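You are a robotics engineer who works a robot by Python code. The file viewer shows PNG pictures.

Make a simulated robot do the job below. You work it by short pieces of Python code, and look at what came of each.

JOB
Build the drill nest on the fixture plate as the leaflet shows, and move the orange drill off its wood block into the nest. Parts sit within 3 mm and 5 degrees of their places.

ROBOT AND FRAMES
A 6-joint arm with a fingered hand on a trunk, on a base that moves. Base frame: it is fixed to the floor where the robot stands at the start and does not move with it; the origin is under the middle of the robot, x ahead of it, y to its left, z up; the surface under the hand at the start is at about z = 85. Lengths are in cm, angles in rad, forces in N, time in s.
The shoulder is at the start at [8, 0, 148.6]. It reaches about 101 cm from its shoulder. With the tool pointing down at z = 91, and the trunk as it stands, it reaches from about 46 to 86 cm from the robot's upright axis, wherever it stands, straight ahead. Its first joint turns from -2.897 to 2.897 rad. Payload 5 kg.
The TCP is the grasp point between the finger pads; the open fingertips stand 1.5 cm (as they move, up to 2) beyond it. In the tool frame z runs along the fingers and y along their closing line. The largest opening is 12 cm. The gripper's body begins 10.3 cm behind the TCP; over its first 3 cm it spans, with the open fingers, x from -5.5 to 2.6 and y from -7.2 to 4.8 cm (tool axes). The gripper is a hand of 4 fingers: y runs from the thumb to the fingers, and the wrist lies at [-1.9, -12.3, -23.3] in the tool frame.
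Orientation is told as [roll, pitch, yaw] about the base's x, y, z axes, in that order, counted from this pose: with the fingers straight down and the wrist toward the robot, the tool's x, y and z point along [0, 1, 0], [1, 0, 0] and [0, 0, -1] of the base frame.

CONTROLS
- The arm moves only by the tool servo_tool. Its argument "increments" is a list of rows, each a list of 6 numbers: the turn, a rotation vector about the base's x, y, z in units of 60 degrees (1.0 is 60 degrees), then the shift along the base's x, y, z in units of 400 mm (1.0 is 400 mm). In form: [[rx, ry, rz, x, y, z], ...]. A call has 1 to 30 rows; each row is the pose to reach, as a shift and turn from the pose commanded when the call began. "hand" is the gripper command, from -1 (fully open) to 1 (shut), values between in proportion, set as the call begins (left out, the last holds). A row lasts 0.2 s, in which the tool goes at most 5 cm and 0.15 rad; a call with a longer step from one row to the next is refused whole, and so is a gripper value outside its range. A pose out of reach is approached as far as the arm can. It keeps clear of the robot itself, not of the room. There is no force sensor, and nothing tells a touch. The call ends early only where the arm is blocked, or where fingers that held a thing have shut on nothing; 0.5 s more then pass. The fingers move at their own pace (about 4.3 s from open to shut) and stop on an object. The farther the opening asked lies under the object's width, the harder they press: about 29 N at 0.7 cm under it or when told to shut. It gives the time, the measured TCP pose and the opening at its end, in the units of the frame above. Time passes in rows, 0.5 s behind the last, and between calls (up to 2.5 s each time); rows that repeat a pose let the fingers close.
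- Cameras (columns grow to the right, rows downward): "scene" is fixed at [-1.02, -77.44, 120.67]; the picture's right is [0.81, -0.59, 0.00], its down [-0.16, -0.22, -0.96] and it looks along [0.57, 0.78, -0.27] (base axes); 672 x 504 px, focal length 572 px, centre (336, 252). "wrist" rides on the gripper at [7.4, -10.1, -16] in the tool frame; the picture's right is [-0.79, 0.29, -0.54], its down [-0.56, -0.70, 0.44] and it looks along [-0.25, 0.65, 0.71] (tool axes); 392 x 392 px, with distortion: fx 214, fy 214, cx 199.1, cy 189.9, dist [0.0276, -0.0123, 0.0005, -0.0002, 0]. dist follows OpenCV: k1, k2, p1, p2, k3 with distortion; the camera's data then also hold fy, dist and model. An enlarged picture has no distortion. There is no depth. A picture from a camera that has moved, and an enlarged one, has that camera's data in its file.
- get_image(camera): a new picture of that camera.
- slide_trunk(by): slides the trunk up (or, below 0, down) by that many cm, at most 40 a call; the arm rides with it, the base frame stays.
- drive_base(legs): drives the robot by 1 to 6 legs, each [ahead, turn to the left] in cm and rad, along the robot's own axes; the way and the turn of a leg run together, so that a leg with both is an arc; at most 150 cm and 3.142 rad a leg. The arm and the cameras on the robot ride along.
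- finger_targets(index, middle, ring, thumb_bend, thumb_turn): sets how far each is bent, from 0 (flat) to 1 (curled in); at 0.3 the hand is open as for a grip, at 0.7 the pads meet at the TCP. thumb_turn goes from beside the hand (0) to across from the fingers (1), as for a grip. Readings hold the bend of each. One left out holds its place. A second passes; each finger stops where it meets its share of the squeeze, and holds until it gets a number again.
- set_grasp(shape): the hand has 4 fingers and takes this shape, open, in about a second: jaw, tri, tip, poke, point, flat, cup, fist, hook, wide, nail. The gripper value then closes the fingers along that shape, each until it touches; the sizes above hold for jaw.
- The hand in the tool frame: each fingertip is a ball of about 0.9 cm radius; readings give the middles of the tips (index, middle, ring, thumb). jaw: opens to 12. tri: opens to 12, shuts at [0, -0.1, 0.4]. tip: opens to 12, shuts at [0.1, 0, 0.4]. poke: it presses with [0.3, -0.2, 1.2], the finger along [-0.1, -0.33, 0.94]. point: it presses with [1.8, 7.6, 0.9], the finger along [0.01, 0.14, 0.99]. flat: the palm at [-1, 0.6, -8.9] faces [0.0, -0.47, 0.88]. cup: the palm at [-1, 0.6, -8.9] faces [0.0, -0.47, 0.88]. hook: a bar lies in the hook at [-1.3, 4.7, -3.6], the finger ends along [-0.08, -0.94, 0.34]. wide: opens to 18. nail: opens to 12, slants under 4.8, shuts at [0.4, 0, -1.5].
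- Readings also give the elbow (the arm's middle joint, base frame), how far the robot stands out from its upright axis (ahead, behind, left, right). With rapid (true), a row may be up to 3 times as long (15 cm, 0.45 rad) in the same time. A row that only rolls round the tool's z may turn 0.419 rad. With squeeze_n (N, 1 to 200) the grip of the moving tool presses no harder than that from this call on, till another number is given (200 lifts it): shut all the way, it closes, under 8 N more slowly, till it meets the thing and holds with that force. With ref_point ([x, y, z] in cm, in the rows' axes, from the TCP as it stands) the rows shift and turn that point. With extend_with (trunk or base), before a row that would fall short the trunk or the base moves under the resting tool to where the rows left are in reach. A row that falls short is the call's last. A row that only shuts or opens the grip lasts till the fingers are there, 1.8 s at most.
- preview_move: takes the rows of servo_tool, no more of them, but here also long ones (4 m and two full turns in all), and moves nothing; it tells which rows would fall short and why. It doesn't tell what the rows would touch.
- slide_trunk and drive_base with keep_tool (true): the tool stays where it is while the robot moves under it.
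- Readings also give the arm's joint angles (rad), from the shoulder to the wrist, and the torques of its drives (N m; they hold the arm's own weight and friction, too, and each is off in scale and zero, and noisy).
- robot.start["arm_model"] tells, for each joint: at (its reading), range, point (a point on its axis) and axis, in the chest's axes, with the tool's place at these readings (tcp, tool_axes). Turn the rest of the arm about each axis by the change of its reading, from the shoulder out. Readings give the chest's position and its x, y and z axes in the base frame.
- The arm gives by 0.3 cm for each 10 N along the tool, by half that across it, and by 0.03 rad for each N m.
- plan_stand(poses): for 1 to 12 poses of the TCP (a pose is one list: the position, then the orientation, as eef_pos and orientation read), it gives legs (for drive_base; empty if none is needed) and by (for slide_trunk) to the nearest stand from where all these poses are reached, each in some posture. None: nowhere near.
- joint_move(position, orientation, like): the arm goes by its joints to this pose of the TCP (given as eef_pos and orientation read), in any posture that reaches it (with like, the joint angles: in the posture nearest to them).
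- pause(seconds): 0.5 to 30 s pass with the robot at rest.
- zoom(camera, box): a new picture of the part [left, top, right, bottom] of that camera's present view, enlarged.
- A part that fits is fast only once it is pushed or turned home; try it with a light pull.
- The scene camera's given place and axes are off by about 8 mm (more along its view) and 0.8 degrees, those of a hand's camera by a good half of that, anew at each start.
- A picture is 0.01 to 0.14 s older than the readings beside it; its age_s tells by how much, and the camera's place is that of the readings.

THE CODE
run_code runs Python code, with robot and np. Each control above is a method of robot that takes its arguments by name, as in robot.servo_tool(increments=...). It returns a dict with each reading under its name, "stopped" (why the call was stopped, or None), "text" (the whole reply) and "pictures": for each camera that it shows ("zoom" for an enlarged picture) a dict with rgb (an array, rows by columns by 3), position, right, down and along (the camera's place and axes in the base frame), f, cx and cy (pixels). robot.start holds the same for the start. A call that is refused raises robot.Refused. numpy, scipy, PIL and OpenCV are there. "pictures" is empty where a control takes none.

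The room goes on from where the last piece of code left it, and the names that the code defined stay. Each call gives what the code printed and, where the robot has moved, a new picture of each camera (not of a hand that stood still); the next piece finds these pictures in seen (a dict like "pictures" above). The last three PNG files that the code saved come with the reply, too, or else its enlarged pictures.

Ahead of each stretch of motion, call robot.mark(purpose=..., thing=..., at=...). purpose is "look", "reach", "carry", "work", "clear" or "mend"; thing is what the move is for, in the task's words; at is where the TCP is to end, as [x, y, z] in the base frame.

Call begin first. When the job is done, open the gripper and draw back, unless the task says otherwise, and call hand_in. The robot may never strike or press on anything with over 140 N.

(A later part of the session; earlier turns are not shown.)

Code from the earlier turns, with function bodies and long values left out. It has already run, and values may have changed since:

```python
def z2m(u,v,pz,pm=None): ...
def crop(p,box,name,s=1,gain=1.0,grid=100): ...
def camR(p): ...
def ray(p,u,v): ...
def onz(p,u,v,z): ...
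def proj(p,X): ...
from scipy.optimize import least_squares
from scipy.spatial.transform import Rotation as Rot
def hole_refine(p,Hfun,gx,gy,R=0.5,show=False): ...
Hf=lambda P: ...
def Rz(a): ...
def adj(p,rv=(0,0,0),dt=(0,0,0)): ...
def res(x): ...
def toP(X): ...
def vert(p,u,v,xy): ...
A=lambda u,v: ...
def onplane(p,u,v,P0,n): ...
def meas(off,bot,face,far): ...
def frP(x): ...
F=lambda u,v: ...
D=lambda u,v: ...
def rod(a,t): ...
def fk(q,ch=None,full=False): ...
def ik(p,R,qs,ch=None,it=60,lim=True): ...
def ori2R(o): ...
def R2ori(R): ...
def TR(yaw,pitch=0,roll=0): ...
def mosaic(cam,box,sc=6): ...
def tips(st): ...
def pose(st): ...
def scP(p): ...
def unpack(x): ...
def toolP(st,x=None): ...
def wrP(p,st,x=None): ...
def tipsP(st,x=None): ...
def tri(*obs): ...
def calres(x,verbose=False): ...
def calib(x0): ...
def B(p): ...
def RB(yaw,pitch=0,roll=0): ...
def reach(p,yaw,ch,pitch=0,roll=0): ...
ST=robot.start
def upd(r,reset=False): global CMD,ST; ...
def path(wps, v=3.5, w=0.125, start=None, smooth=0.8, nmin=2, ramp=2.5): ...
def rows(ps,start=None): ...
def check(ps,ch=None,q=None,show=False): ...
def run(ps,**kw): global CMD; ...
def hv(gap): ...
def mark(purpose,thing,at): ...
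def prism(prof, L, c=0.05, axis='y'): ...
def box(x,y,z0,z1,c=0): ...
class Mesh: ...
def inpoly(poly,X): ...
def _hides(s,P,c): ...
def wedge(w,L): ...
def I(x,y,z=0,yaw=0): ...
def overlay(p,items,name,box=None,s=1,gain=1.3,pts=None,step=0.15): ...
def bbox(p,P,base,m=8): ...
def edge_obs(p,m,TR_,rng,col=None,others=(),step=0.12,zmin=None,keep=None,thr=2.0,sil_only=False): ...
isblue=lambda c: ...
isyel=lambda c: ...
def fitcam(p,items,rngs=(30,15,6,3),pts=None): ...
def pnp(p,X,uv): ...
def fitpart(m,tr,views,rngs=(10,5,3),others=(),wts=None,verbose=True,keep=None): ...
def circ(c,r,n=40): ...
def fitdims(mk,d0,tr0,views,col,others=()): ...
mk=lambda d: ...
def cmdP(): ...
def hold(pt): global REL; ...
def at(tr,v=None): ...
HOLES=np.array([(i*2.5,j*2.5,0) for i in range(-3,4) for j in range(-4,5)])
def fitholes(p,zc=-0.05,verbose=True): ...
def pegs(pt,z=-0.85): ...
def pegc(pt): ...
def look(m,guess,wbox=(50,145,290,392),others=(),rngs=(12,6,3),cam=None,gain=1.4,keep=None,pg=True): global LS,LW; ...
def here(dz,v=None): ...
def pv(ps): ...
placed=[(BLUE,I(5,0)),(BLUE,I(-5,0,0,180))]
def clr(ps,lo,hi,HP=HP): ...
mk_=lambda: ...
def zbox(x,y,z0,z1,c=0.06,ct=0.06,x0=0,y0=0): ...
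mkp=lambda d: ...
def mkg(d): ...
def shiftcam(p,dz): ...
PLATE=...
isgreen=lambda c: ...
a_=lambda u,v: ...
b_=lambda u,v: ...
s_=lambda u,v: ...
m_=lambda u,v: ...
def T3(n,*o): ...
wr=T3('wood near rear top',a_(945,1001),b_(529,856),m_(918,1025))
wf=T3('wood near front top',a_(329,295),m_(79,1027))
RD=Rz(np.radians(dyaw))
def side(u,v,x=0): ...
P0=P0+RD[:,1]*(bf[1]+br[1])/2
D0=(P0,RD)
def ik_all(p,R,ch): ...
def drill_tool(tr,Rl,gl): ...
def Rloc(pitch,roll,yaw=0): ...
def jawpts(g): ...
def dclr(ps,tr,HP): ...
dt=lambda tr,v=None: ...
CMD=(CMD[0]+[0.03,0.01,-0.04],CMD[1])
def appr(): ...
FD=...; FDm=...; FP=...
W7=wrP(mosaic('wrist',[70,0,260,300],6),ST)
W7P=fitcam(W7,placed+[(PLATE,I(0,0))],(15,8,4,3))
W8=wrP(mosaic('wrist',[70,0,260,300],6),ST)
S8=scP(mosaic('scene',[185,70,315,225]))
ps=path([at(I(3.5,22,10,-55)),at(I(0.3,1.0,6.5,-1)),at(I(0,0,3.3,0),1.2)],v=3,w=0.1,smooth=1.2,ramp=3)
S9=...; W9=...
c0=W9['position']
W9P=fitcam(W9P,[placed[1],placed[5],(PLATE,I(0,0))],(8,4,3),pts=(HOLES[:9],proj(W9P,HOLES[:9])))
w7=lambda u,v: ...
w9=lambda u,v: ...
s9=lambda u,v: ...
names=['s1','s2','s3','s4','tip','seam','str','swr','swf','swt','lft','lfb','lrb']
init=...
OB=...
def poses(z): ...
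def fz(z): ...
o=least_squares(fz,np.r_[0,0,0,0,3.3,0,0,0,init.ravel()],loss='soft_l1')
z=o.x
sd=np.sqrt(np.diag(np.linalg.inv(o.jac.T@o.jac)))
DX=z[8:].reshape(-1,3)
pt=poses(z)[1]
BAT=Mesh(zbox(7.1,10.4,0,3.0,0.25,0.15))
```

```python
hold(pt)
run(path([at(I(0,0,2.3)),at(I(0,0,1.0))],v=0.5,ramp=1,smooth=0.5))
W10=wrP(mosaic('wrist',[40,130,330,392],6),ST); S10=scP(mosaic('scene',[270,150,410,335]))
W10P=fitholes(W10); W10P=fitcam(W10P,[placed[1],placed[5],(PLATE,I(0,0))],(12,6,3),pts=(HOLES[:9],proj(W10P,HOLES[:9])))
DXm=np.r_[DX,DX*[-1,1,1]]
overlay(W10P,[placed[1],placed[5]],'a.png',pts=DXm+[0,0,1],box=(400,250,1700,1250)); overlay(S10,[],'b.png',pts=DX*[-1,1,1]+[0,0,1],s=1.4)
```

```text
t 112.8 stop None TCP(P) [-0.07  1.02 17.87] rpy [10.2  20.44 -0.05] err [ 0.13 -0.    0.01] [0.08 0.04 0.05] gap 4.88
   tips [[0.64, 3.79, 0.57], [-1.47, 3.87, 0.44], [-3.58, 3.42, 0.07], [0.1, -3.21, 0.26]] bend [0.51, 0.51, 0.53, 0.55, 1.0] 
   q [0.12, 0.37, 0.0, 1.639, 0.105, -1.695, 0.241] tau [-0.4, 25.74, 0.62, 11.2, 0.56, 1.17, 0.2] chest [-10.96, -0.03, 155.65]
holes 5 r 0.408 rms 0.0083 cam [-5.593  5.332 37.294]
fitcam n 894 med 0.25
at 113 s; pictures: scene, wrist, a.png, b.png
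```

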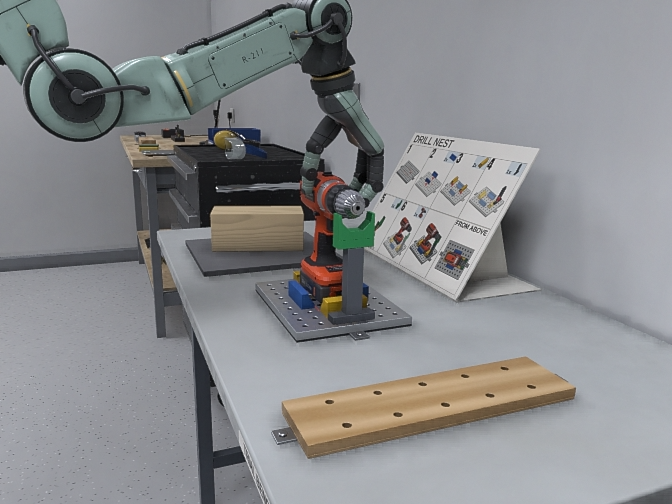

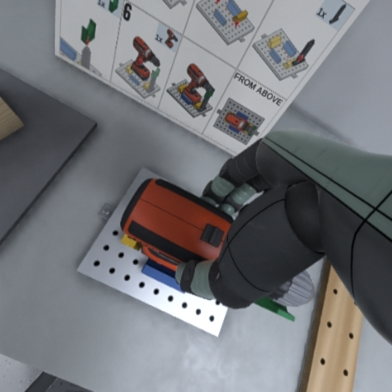

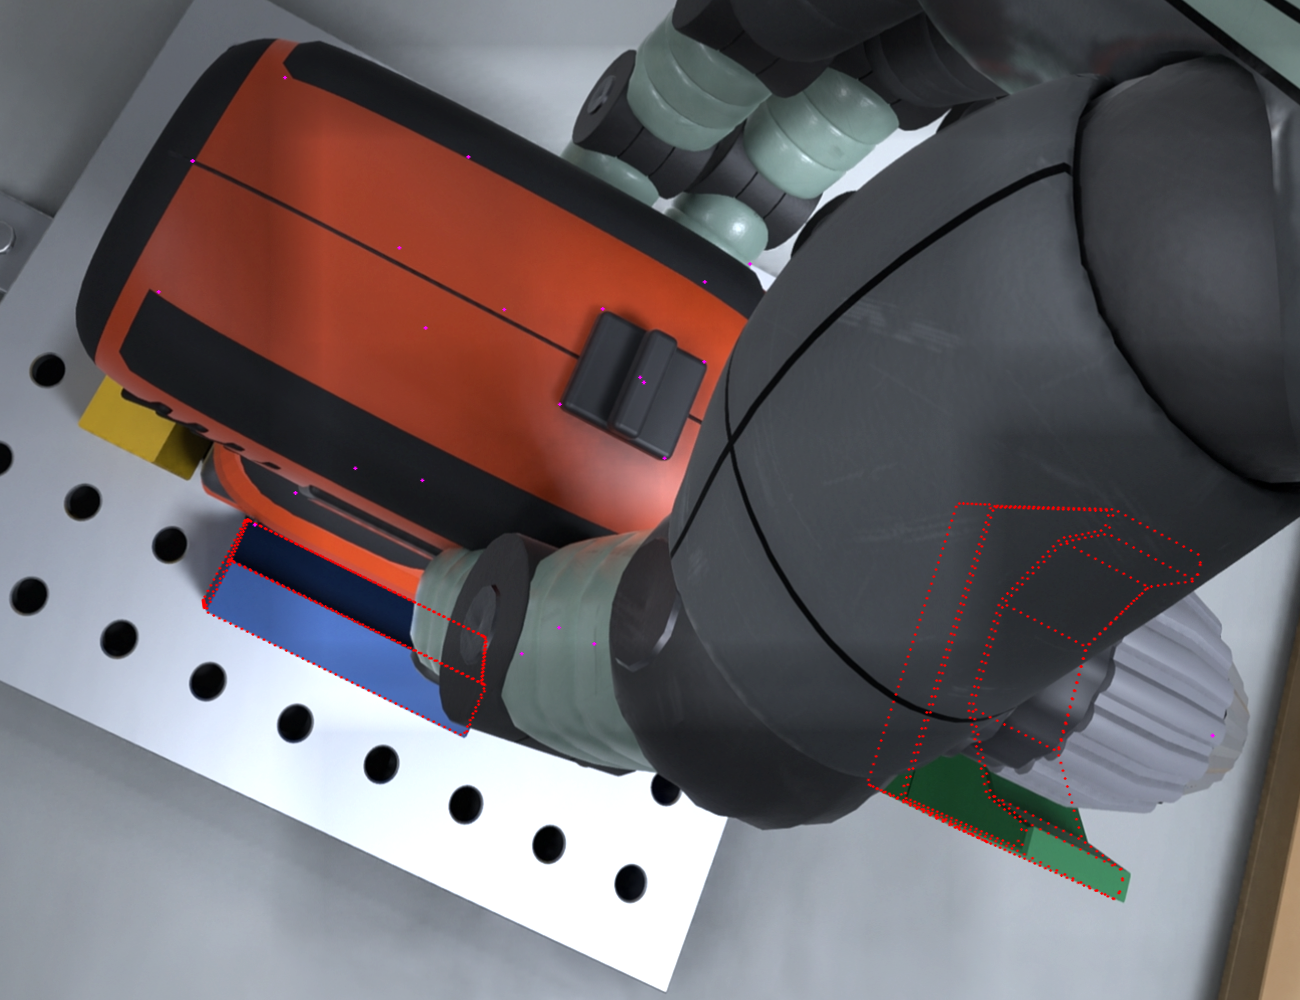

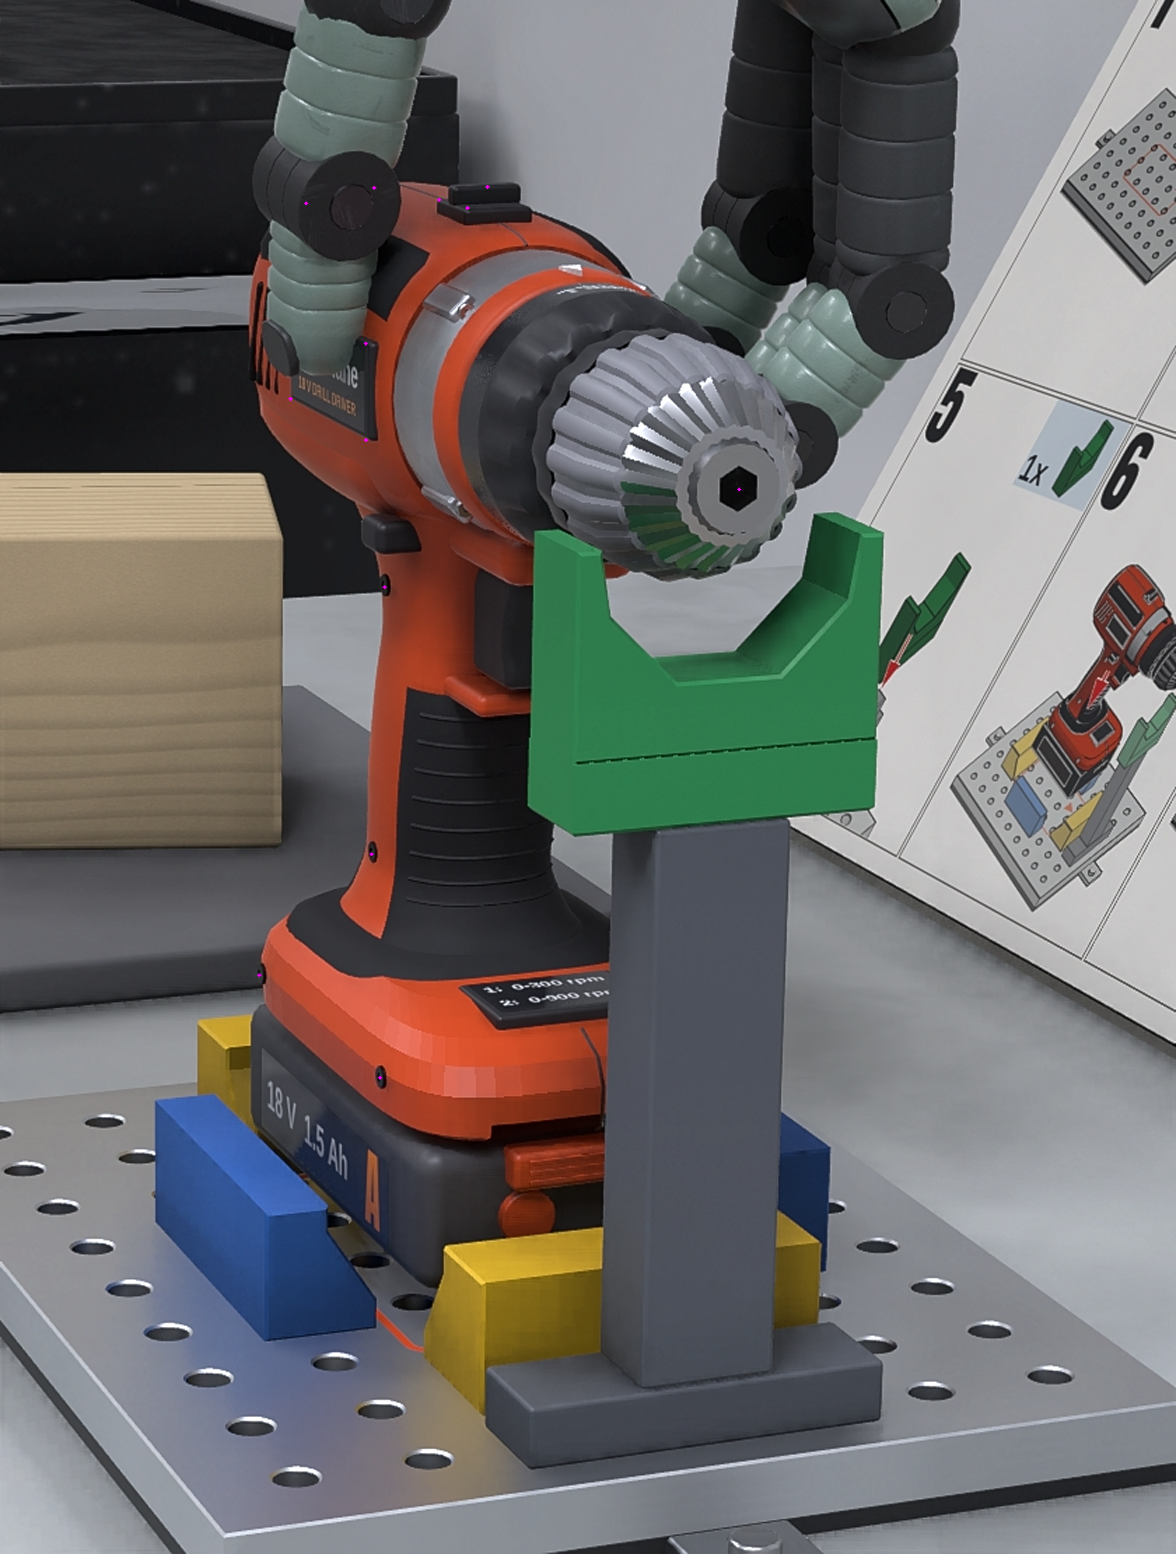

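```python
run(path([at(I(0,0,-0.28))],v=0.3,ramp=1))
S11=scP(mosaic('scene',[270,150,410,335]))
overlay(S11,[],'b.png',pts=DX*[-1,1,1],s=1.4)
```

```text
t 114.2 stop None TCP(P) [-0.13  0.89 16.81] rpy [10.2  20.44 -0.05] err [ 0.04 -0.11  0.23] [0.08 0.04 0.05] gap 4.88
   tips [[0.64, 3.79, 0.57], [-1.47, 3.87, 0.44], [-3.58, 3.42, 0.07], [0.1, -3.21, 0.26]] bend [0.51, 0.51, 0.53, 0.55, 1.0] 
   q [0.12, 0.36, 0.0, 1.618, 0.105, -1.665, 0.236] tau [-0.08, 23.18, 0.95, 9.56, 0.5, 0.91, 0.02] chest [-11.0, -0.02, 155.66]
at 114 s; pictures: scene, wrist, b.png
```

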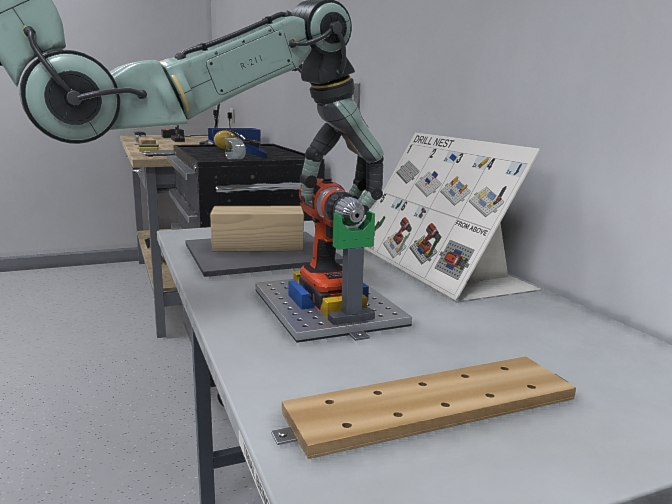

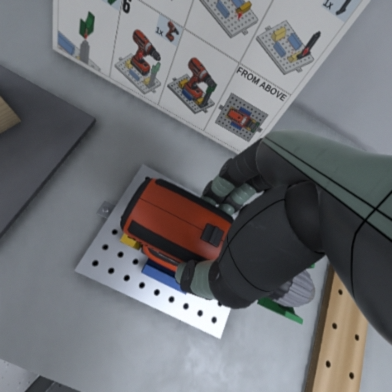

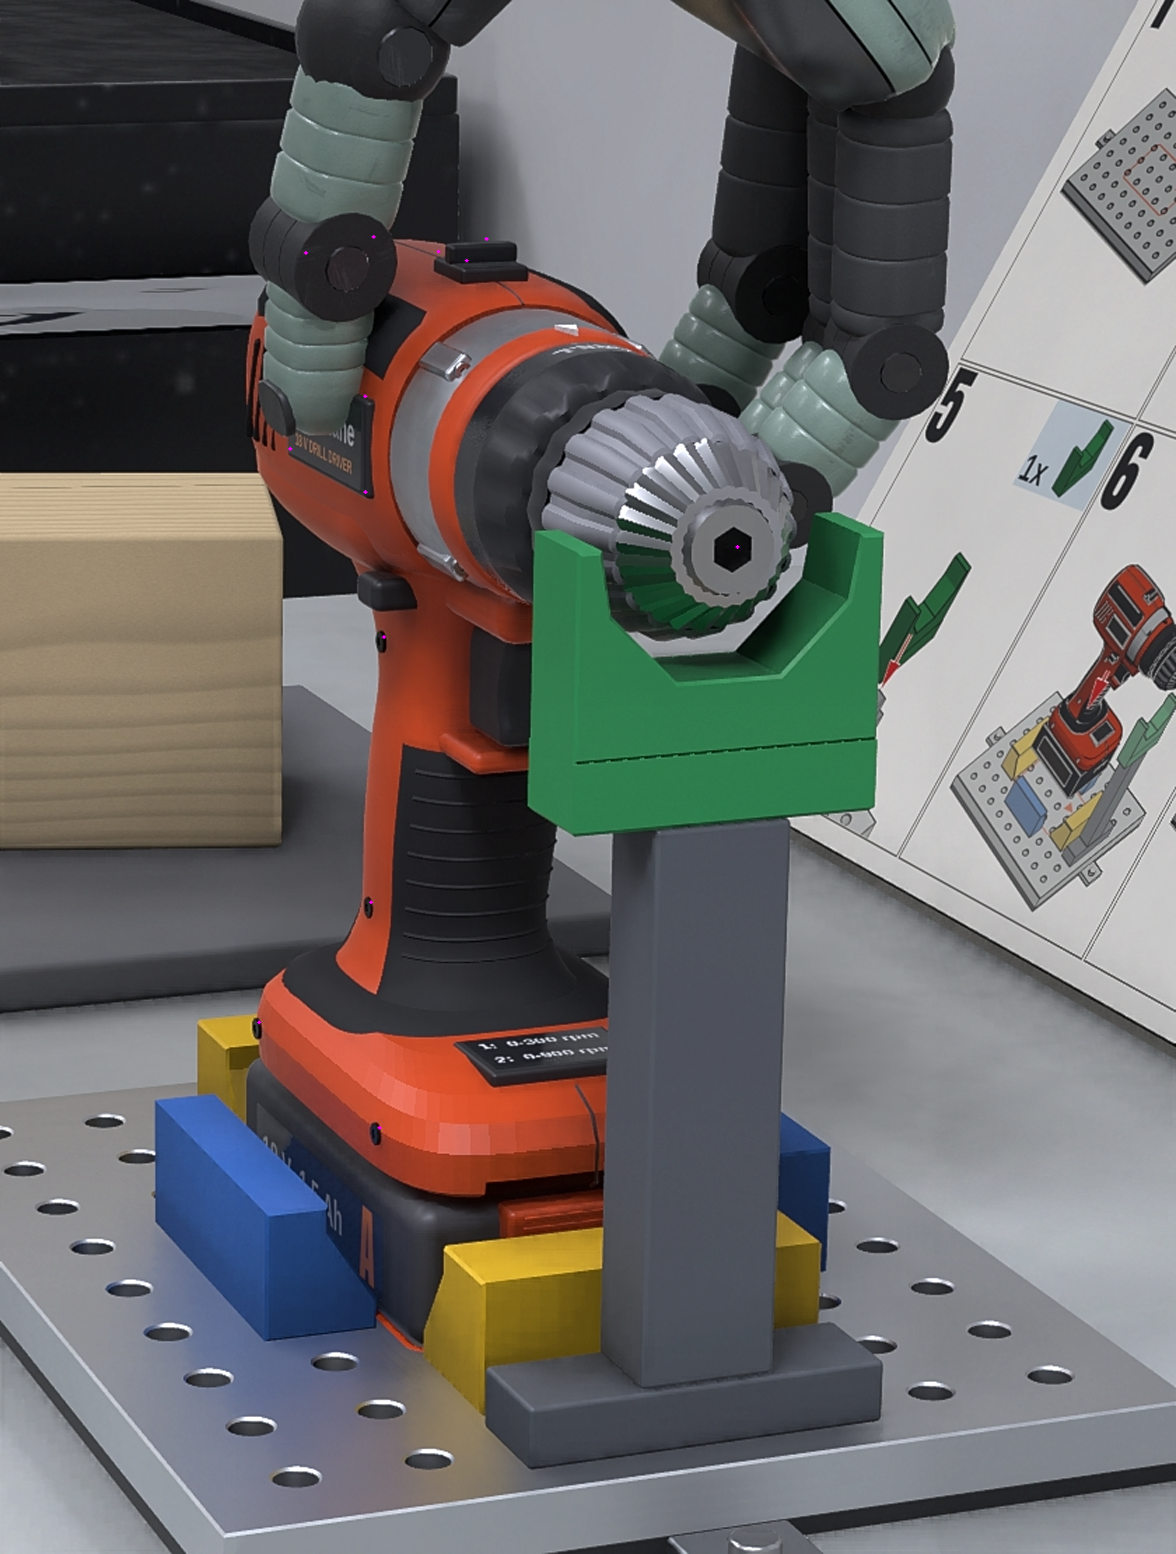

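```python
ps=path([(CMD[0]+[0.5,0,6],CMD[1],1.8),(B([-1,2,32]),RB(0,5,5))],v=3,smooth=0.9,ramp=2)
print(dclr(ps,I(0,0),jawpts(10)))
if check(ps) and 'every row' in pv(ps)['text']:
    mark('clear','orange drill',ps[-1][0])
    r=run([CMD],hand=hv(10.5))
    if r['finger_gap']>8: run(ps,hand=-1)
    W12=wrP(mosaic('wrist',[40,150,330,392],6),ST); S12=scP(mosaic('scene',[270,150,410,335]))
    overlay(W12,[],'a.png',pts=DXm,s=0.75); overlay(S12,[],'b.png',pts=DX*[-1,1,1],s=1.2)
```

```text
[ 1.4  1.3  1.4  1.8  2.9  5.2  8.1  9.9 10.5]
rows 9 margins [2.74 1.52 0.52 2.76 0.14 2.75]
every row is in reach
fingertips at the last pose, as now bent (base frame): [[55.5, -0.2, 117.8], [55.1, -2.4, 117.7], [54.2, -4.3, 117.9], [48.7, 0.7, 118.6]]
t 116.8 stop None TCP(P) [-0.24  0.97 16.58] rpy [10.26 20.44 -0.11] err [-0.05 -0.    0.  ] [ 0.13  0.03 -0.03] gap 10.52
   tips [[0.82, 6.19, 0.55], [-1.43, 6.21, 0.56], [-3.5, 6.25, 0.03], [-0.03, -6.17, 0.4]] bend [0.35, 0.35, 0.35, 0.35, 0.98] 
   q [0.12, 0.361, 0.0, 1.613, 0.105, -1.662, 0.236] tau [0.29, 20.67, 0.39, 7.27, 0.42, 0.79, 0.03] chest [-10.96, 0.04, 155.71]
t 118.9 stop None TCP(P) [-1.05  1.93 31.92] rpy [ 4.99  5.09 -0.05] err [-0.06 -0.05 -0.08] [ 0.01  0.09 -0.05] gap 11.84
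   tips [[0.78, 6.72, 0.46], [-1.41, 6.89, 0.53], [-3.59, 6.85, -0.08], [0.0, -6.91, 0.22]] bend [0.31, 0.3, 0.3, 0.3, 0.97] 
   q [0.03, 0.384, 0.0, 2.047, -0.047, -1.868, 0.22] tau [0.95, 19.2, 0.63, 6.43, 0.13, 1.34, 0.15] chest [-10.94, 0.05, 155.71]
at 119 s; pictures: scene, wrist, a.png, b.png
```

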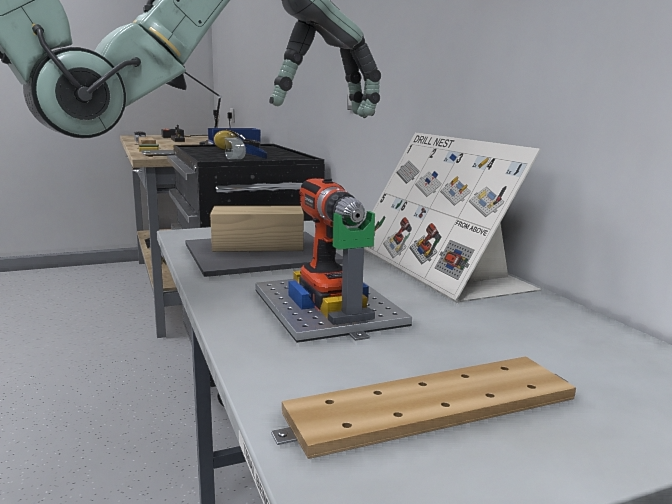

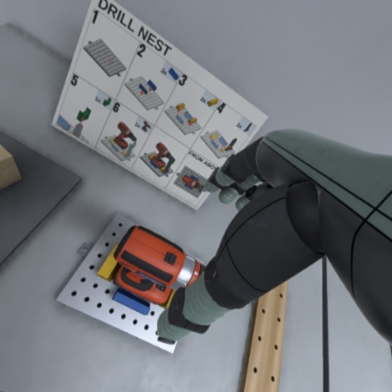

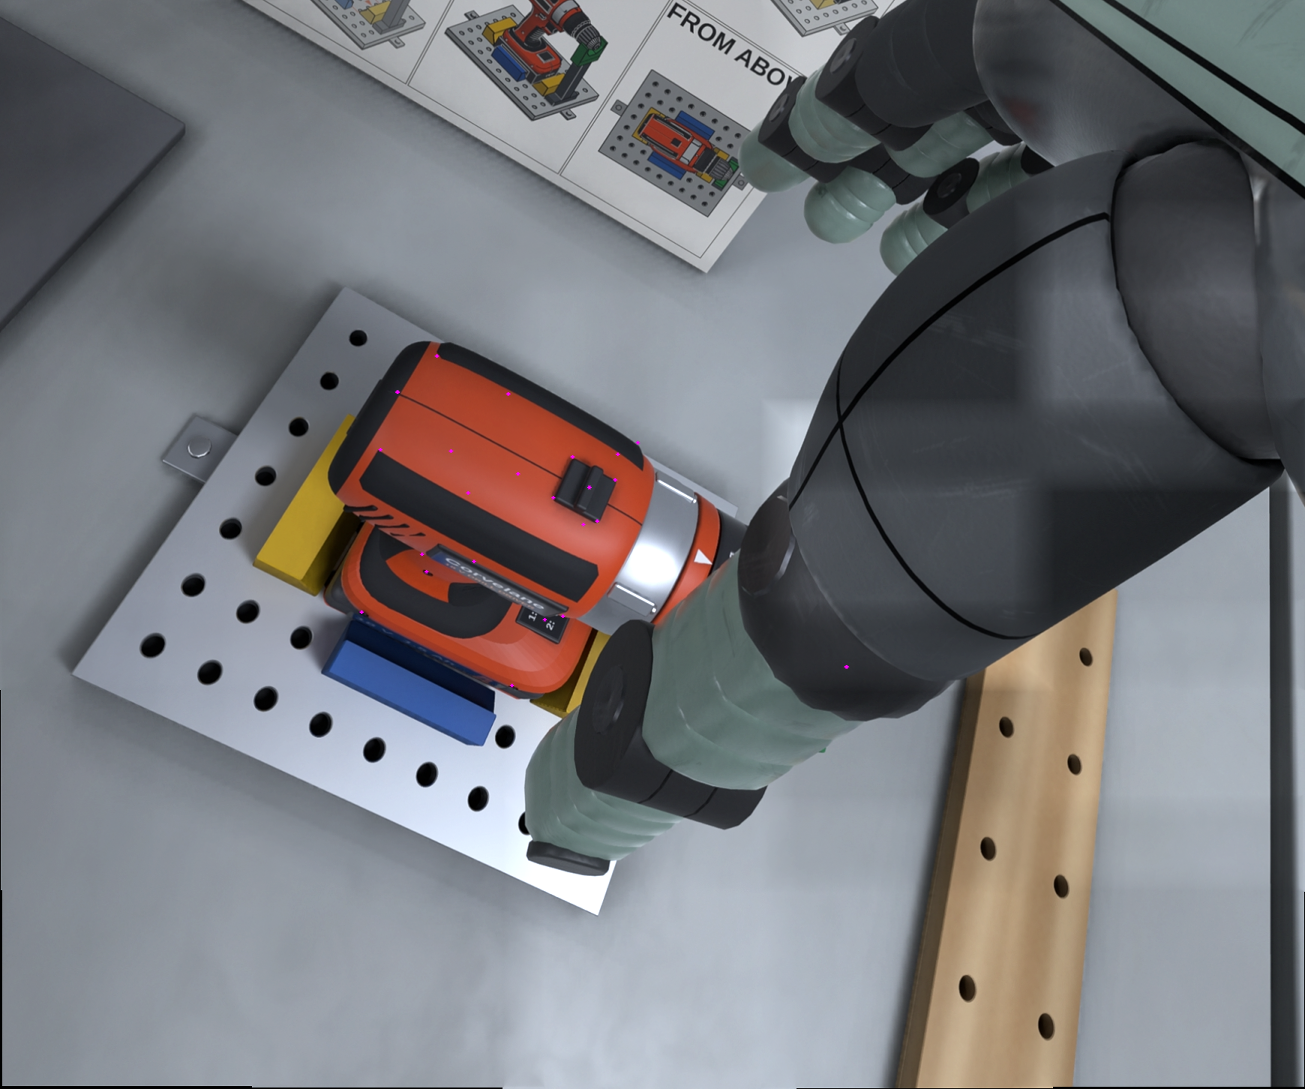

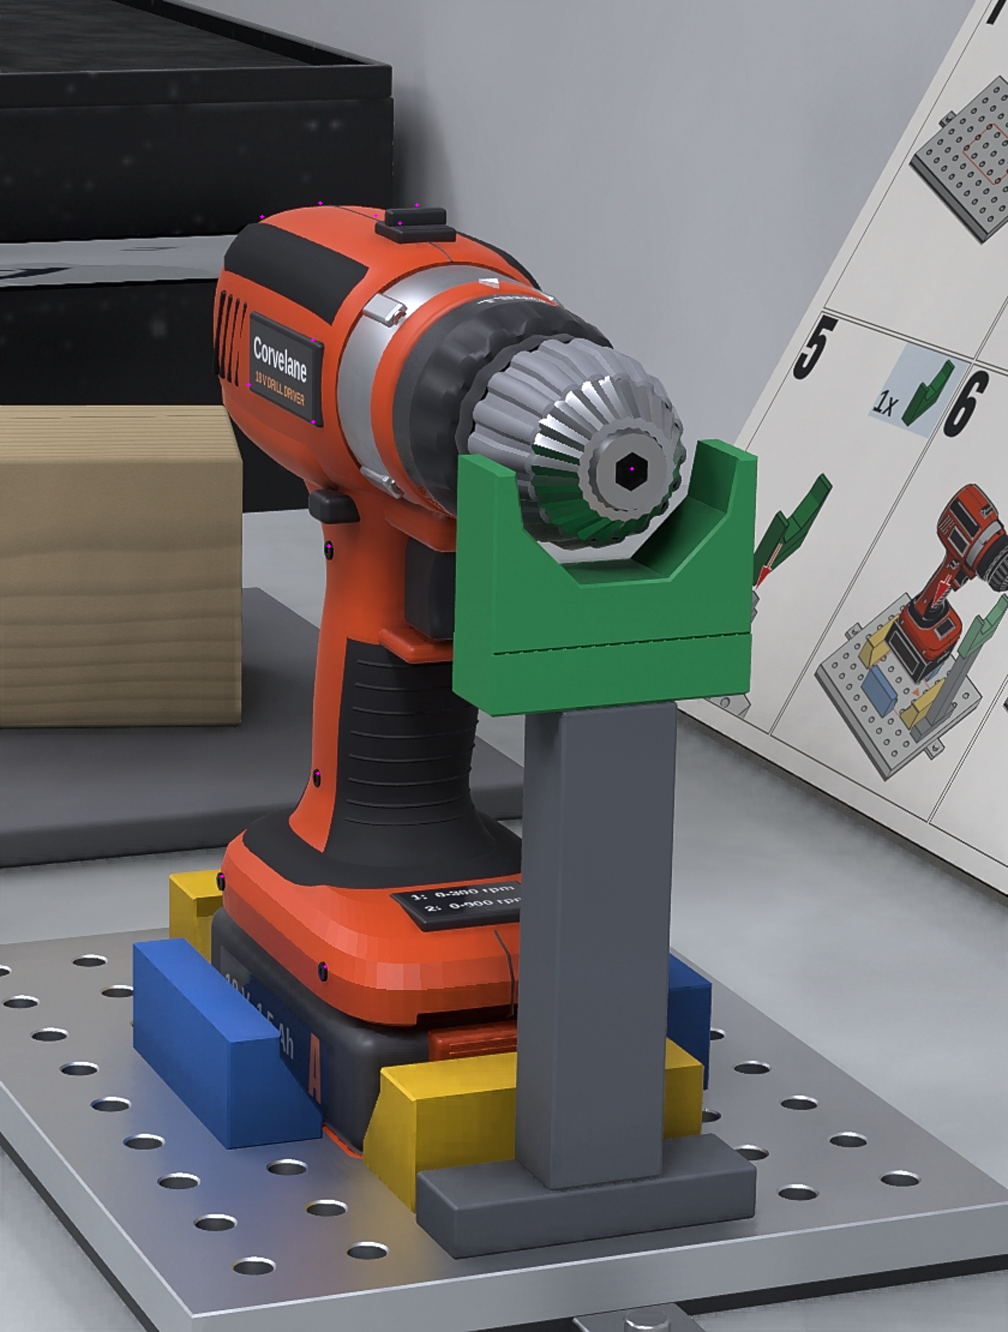

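```python
overlay(S12,placed,'a.png',box=(80,340,680,1080),s=1.8)
SF=scP(mosaic('scene',[180,195,350,280])); overlay(SF,[],'b.png',pts=np.array([wr,wf]))
```

```text
at 119 s; pictures: a.png, b.png
```

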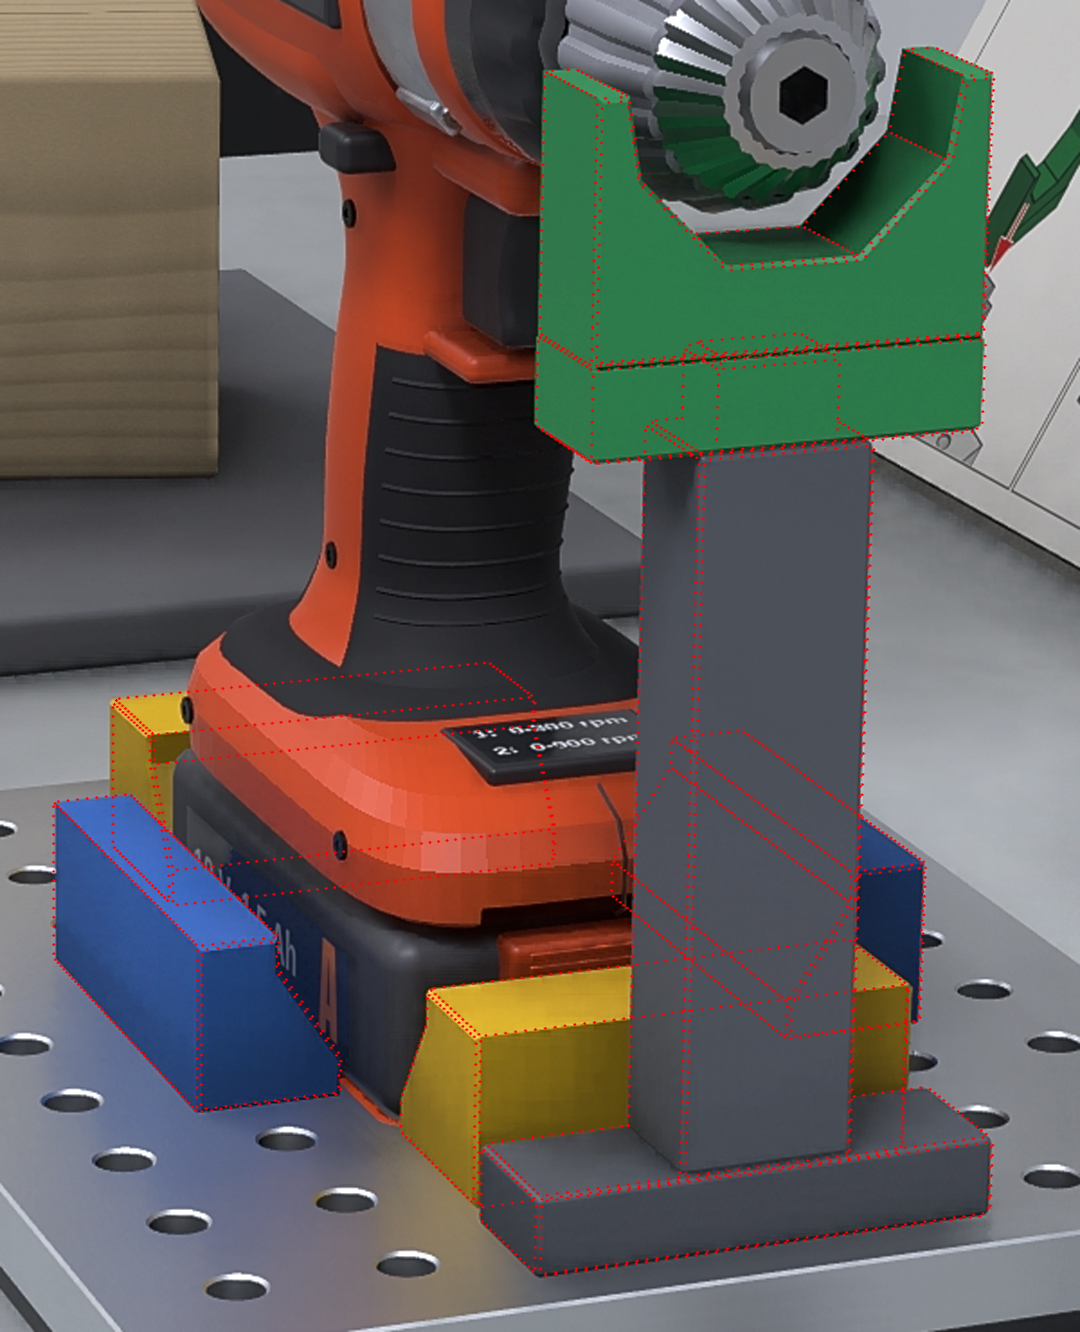

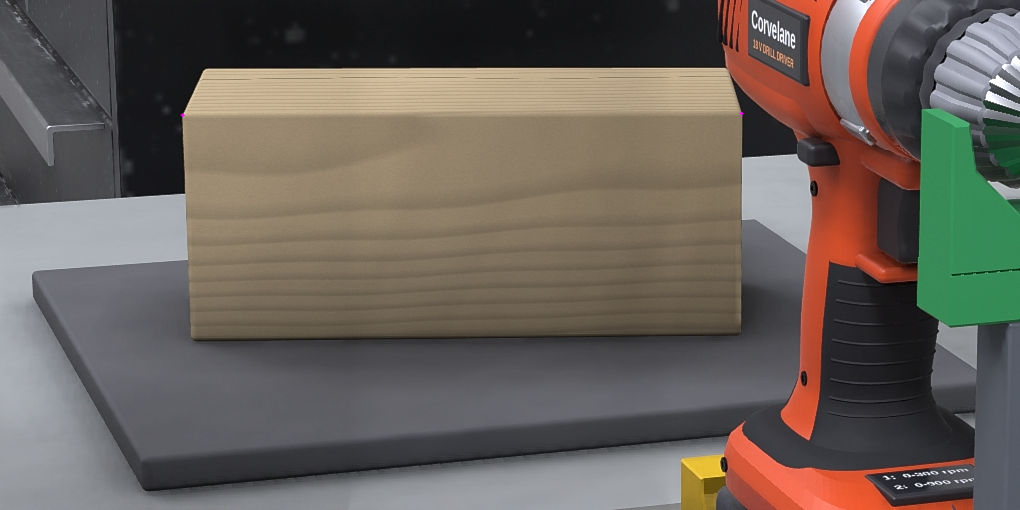

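Request:
hand_in()

```text
Handed in.
```

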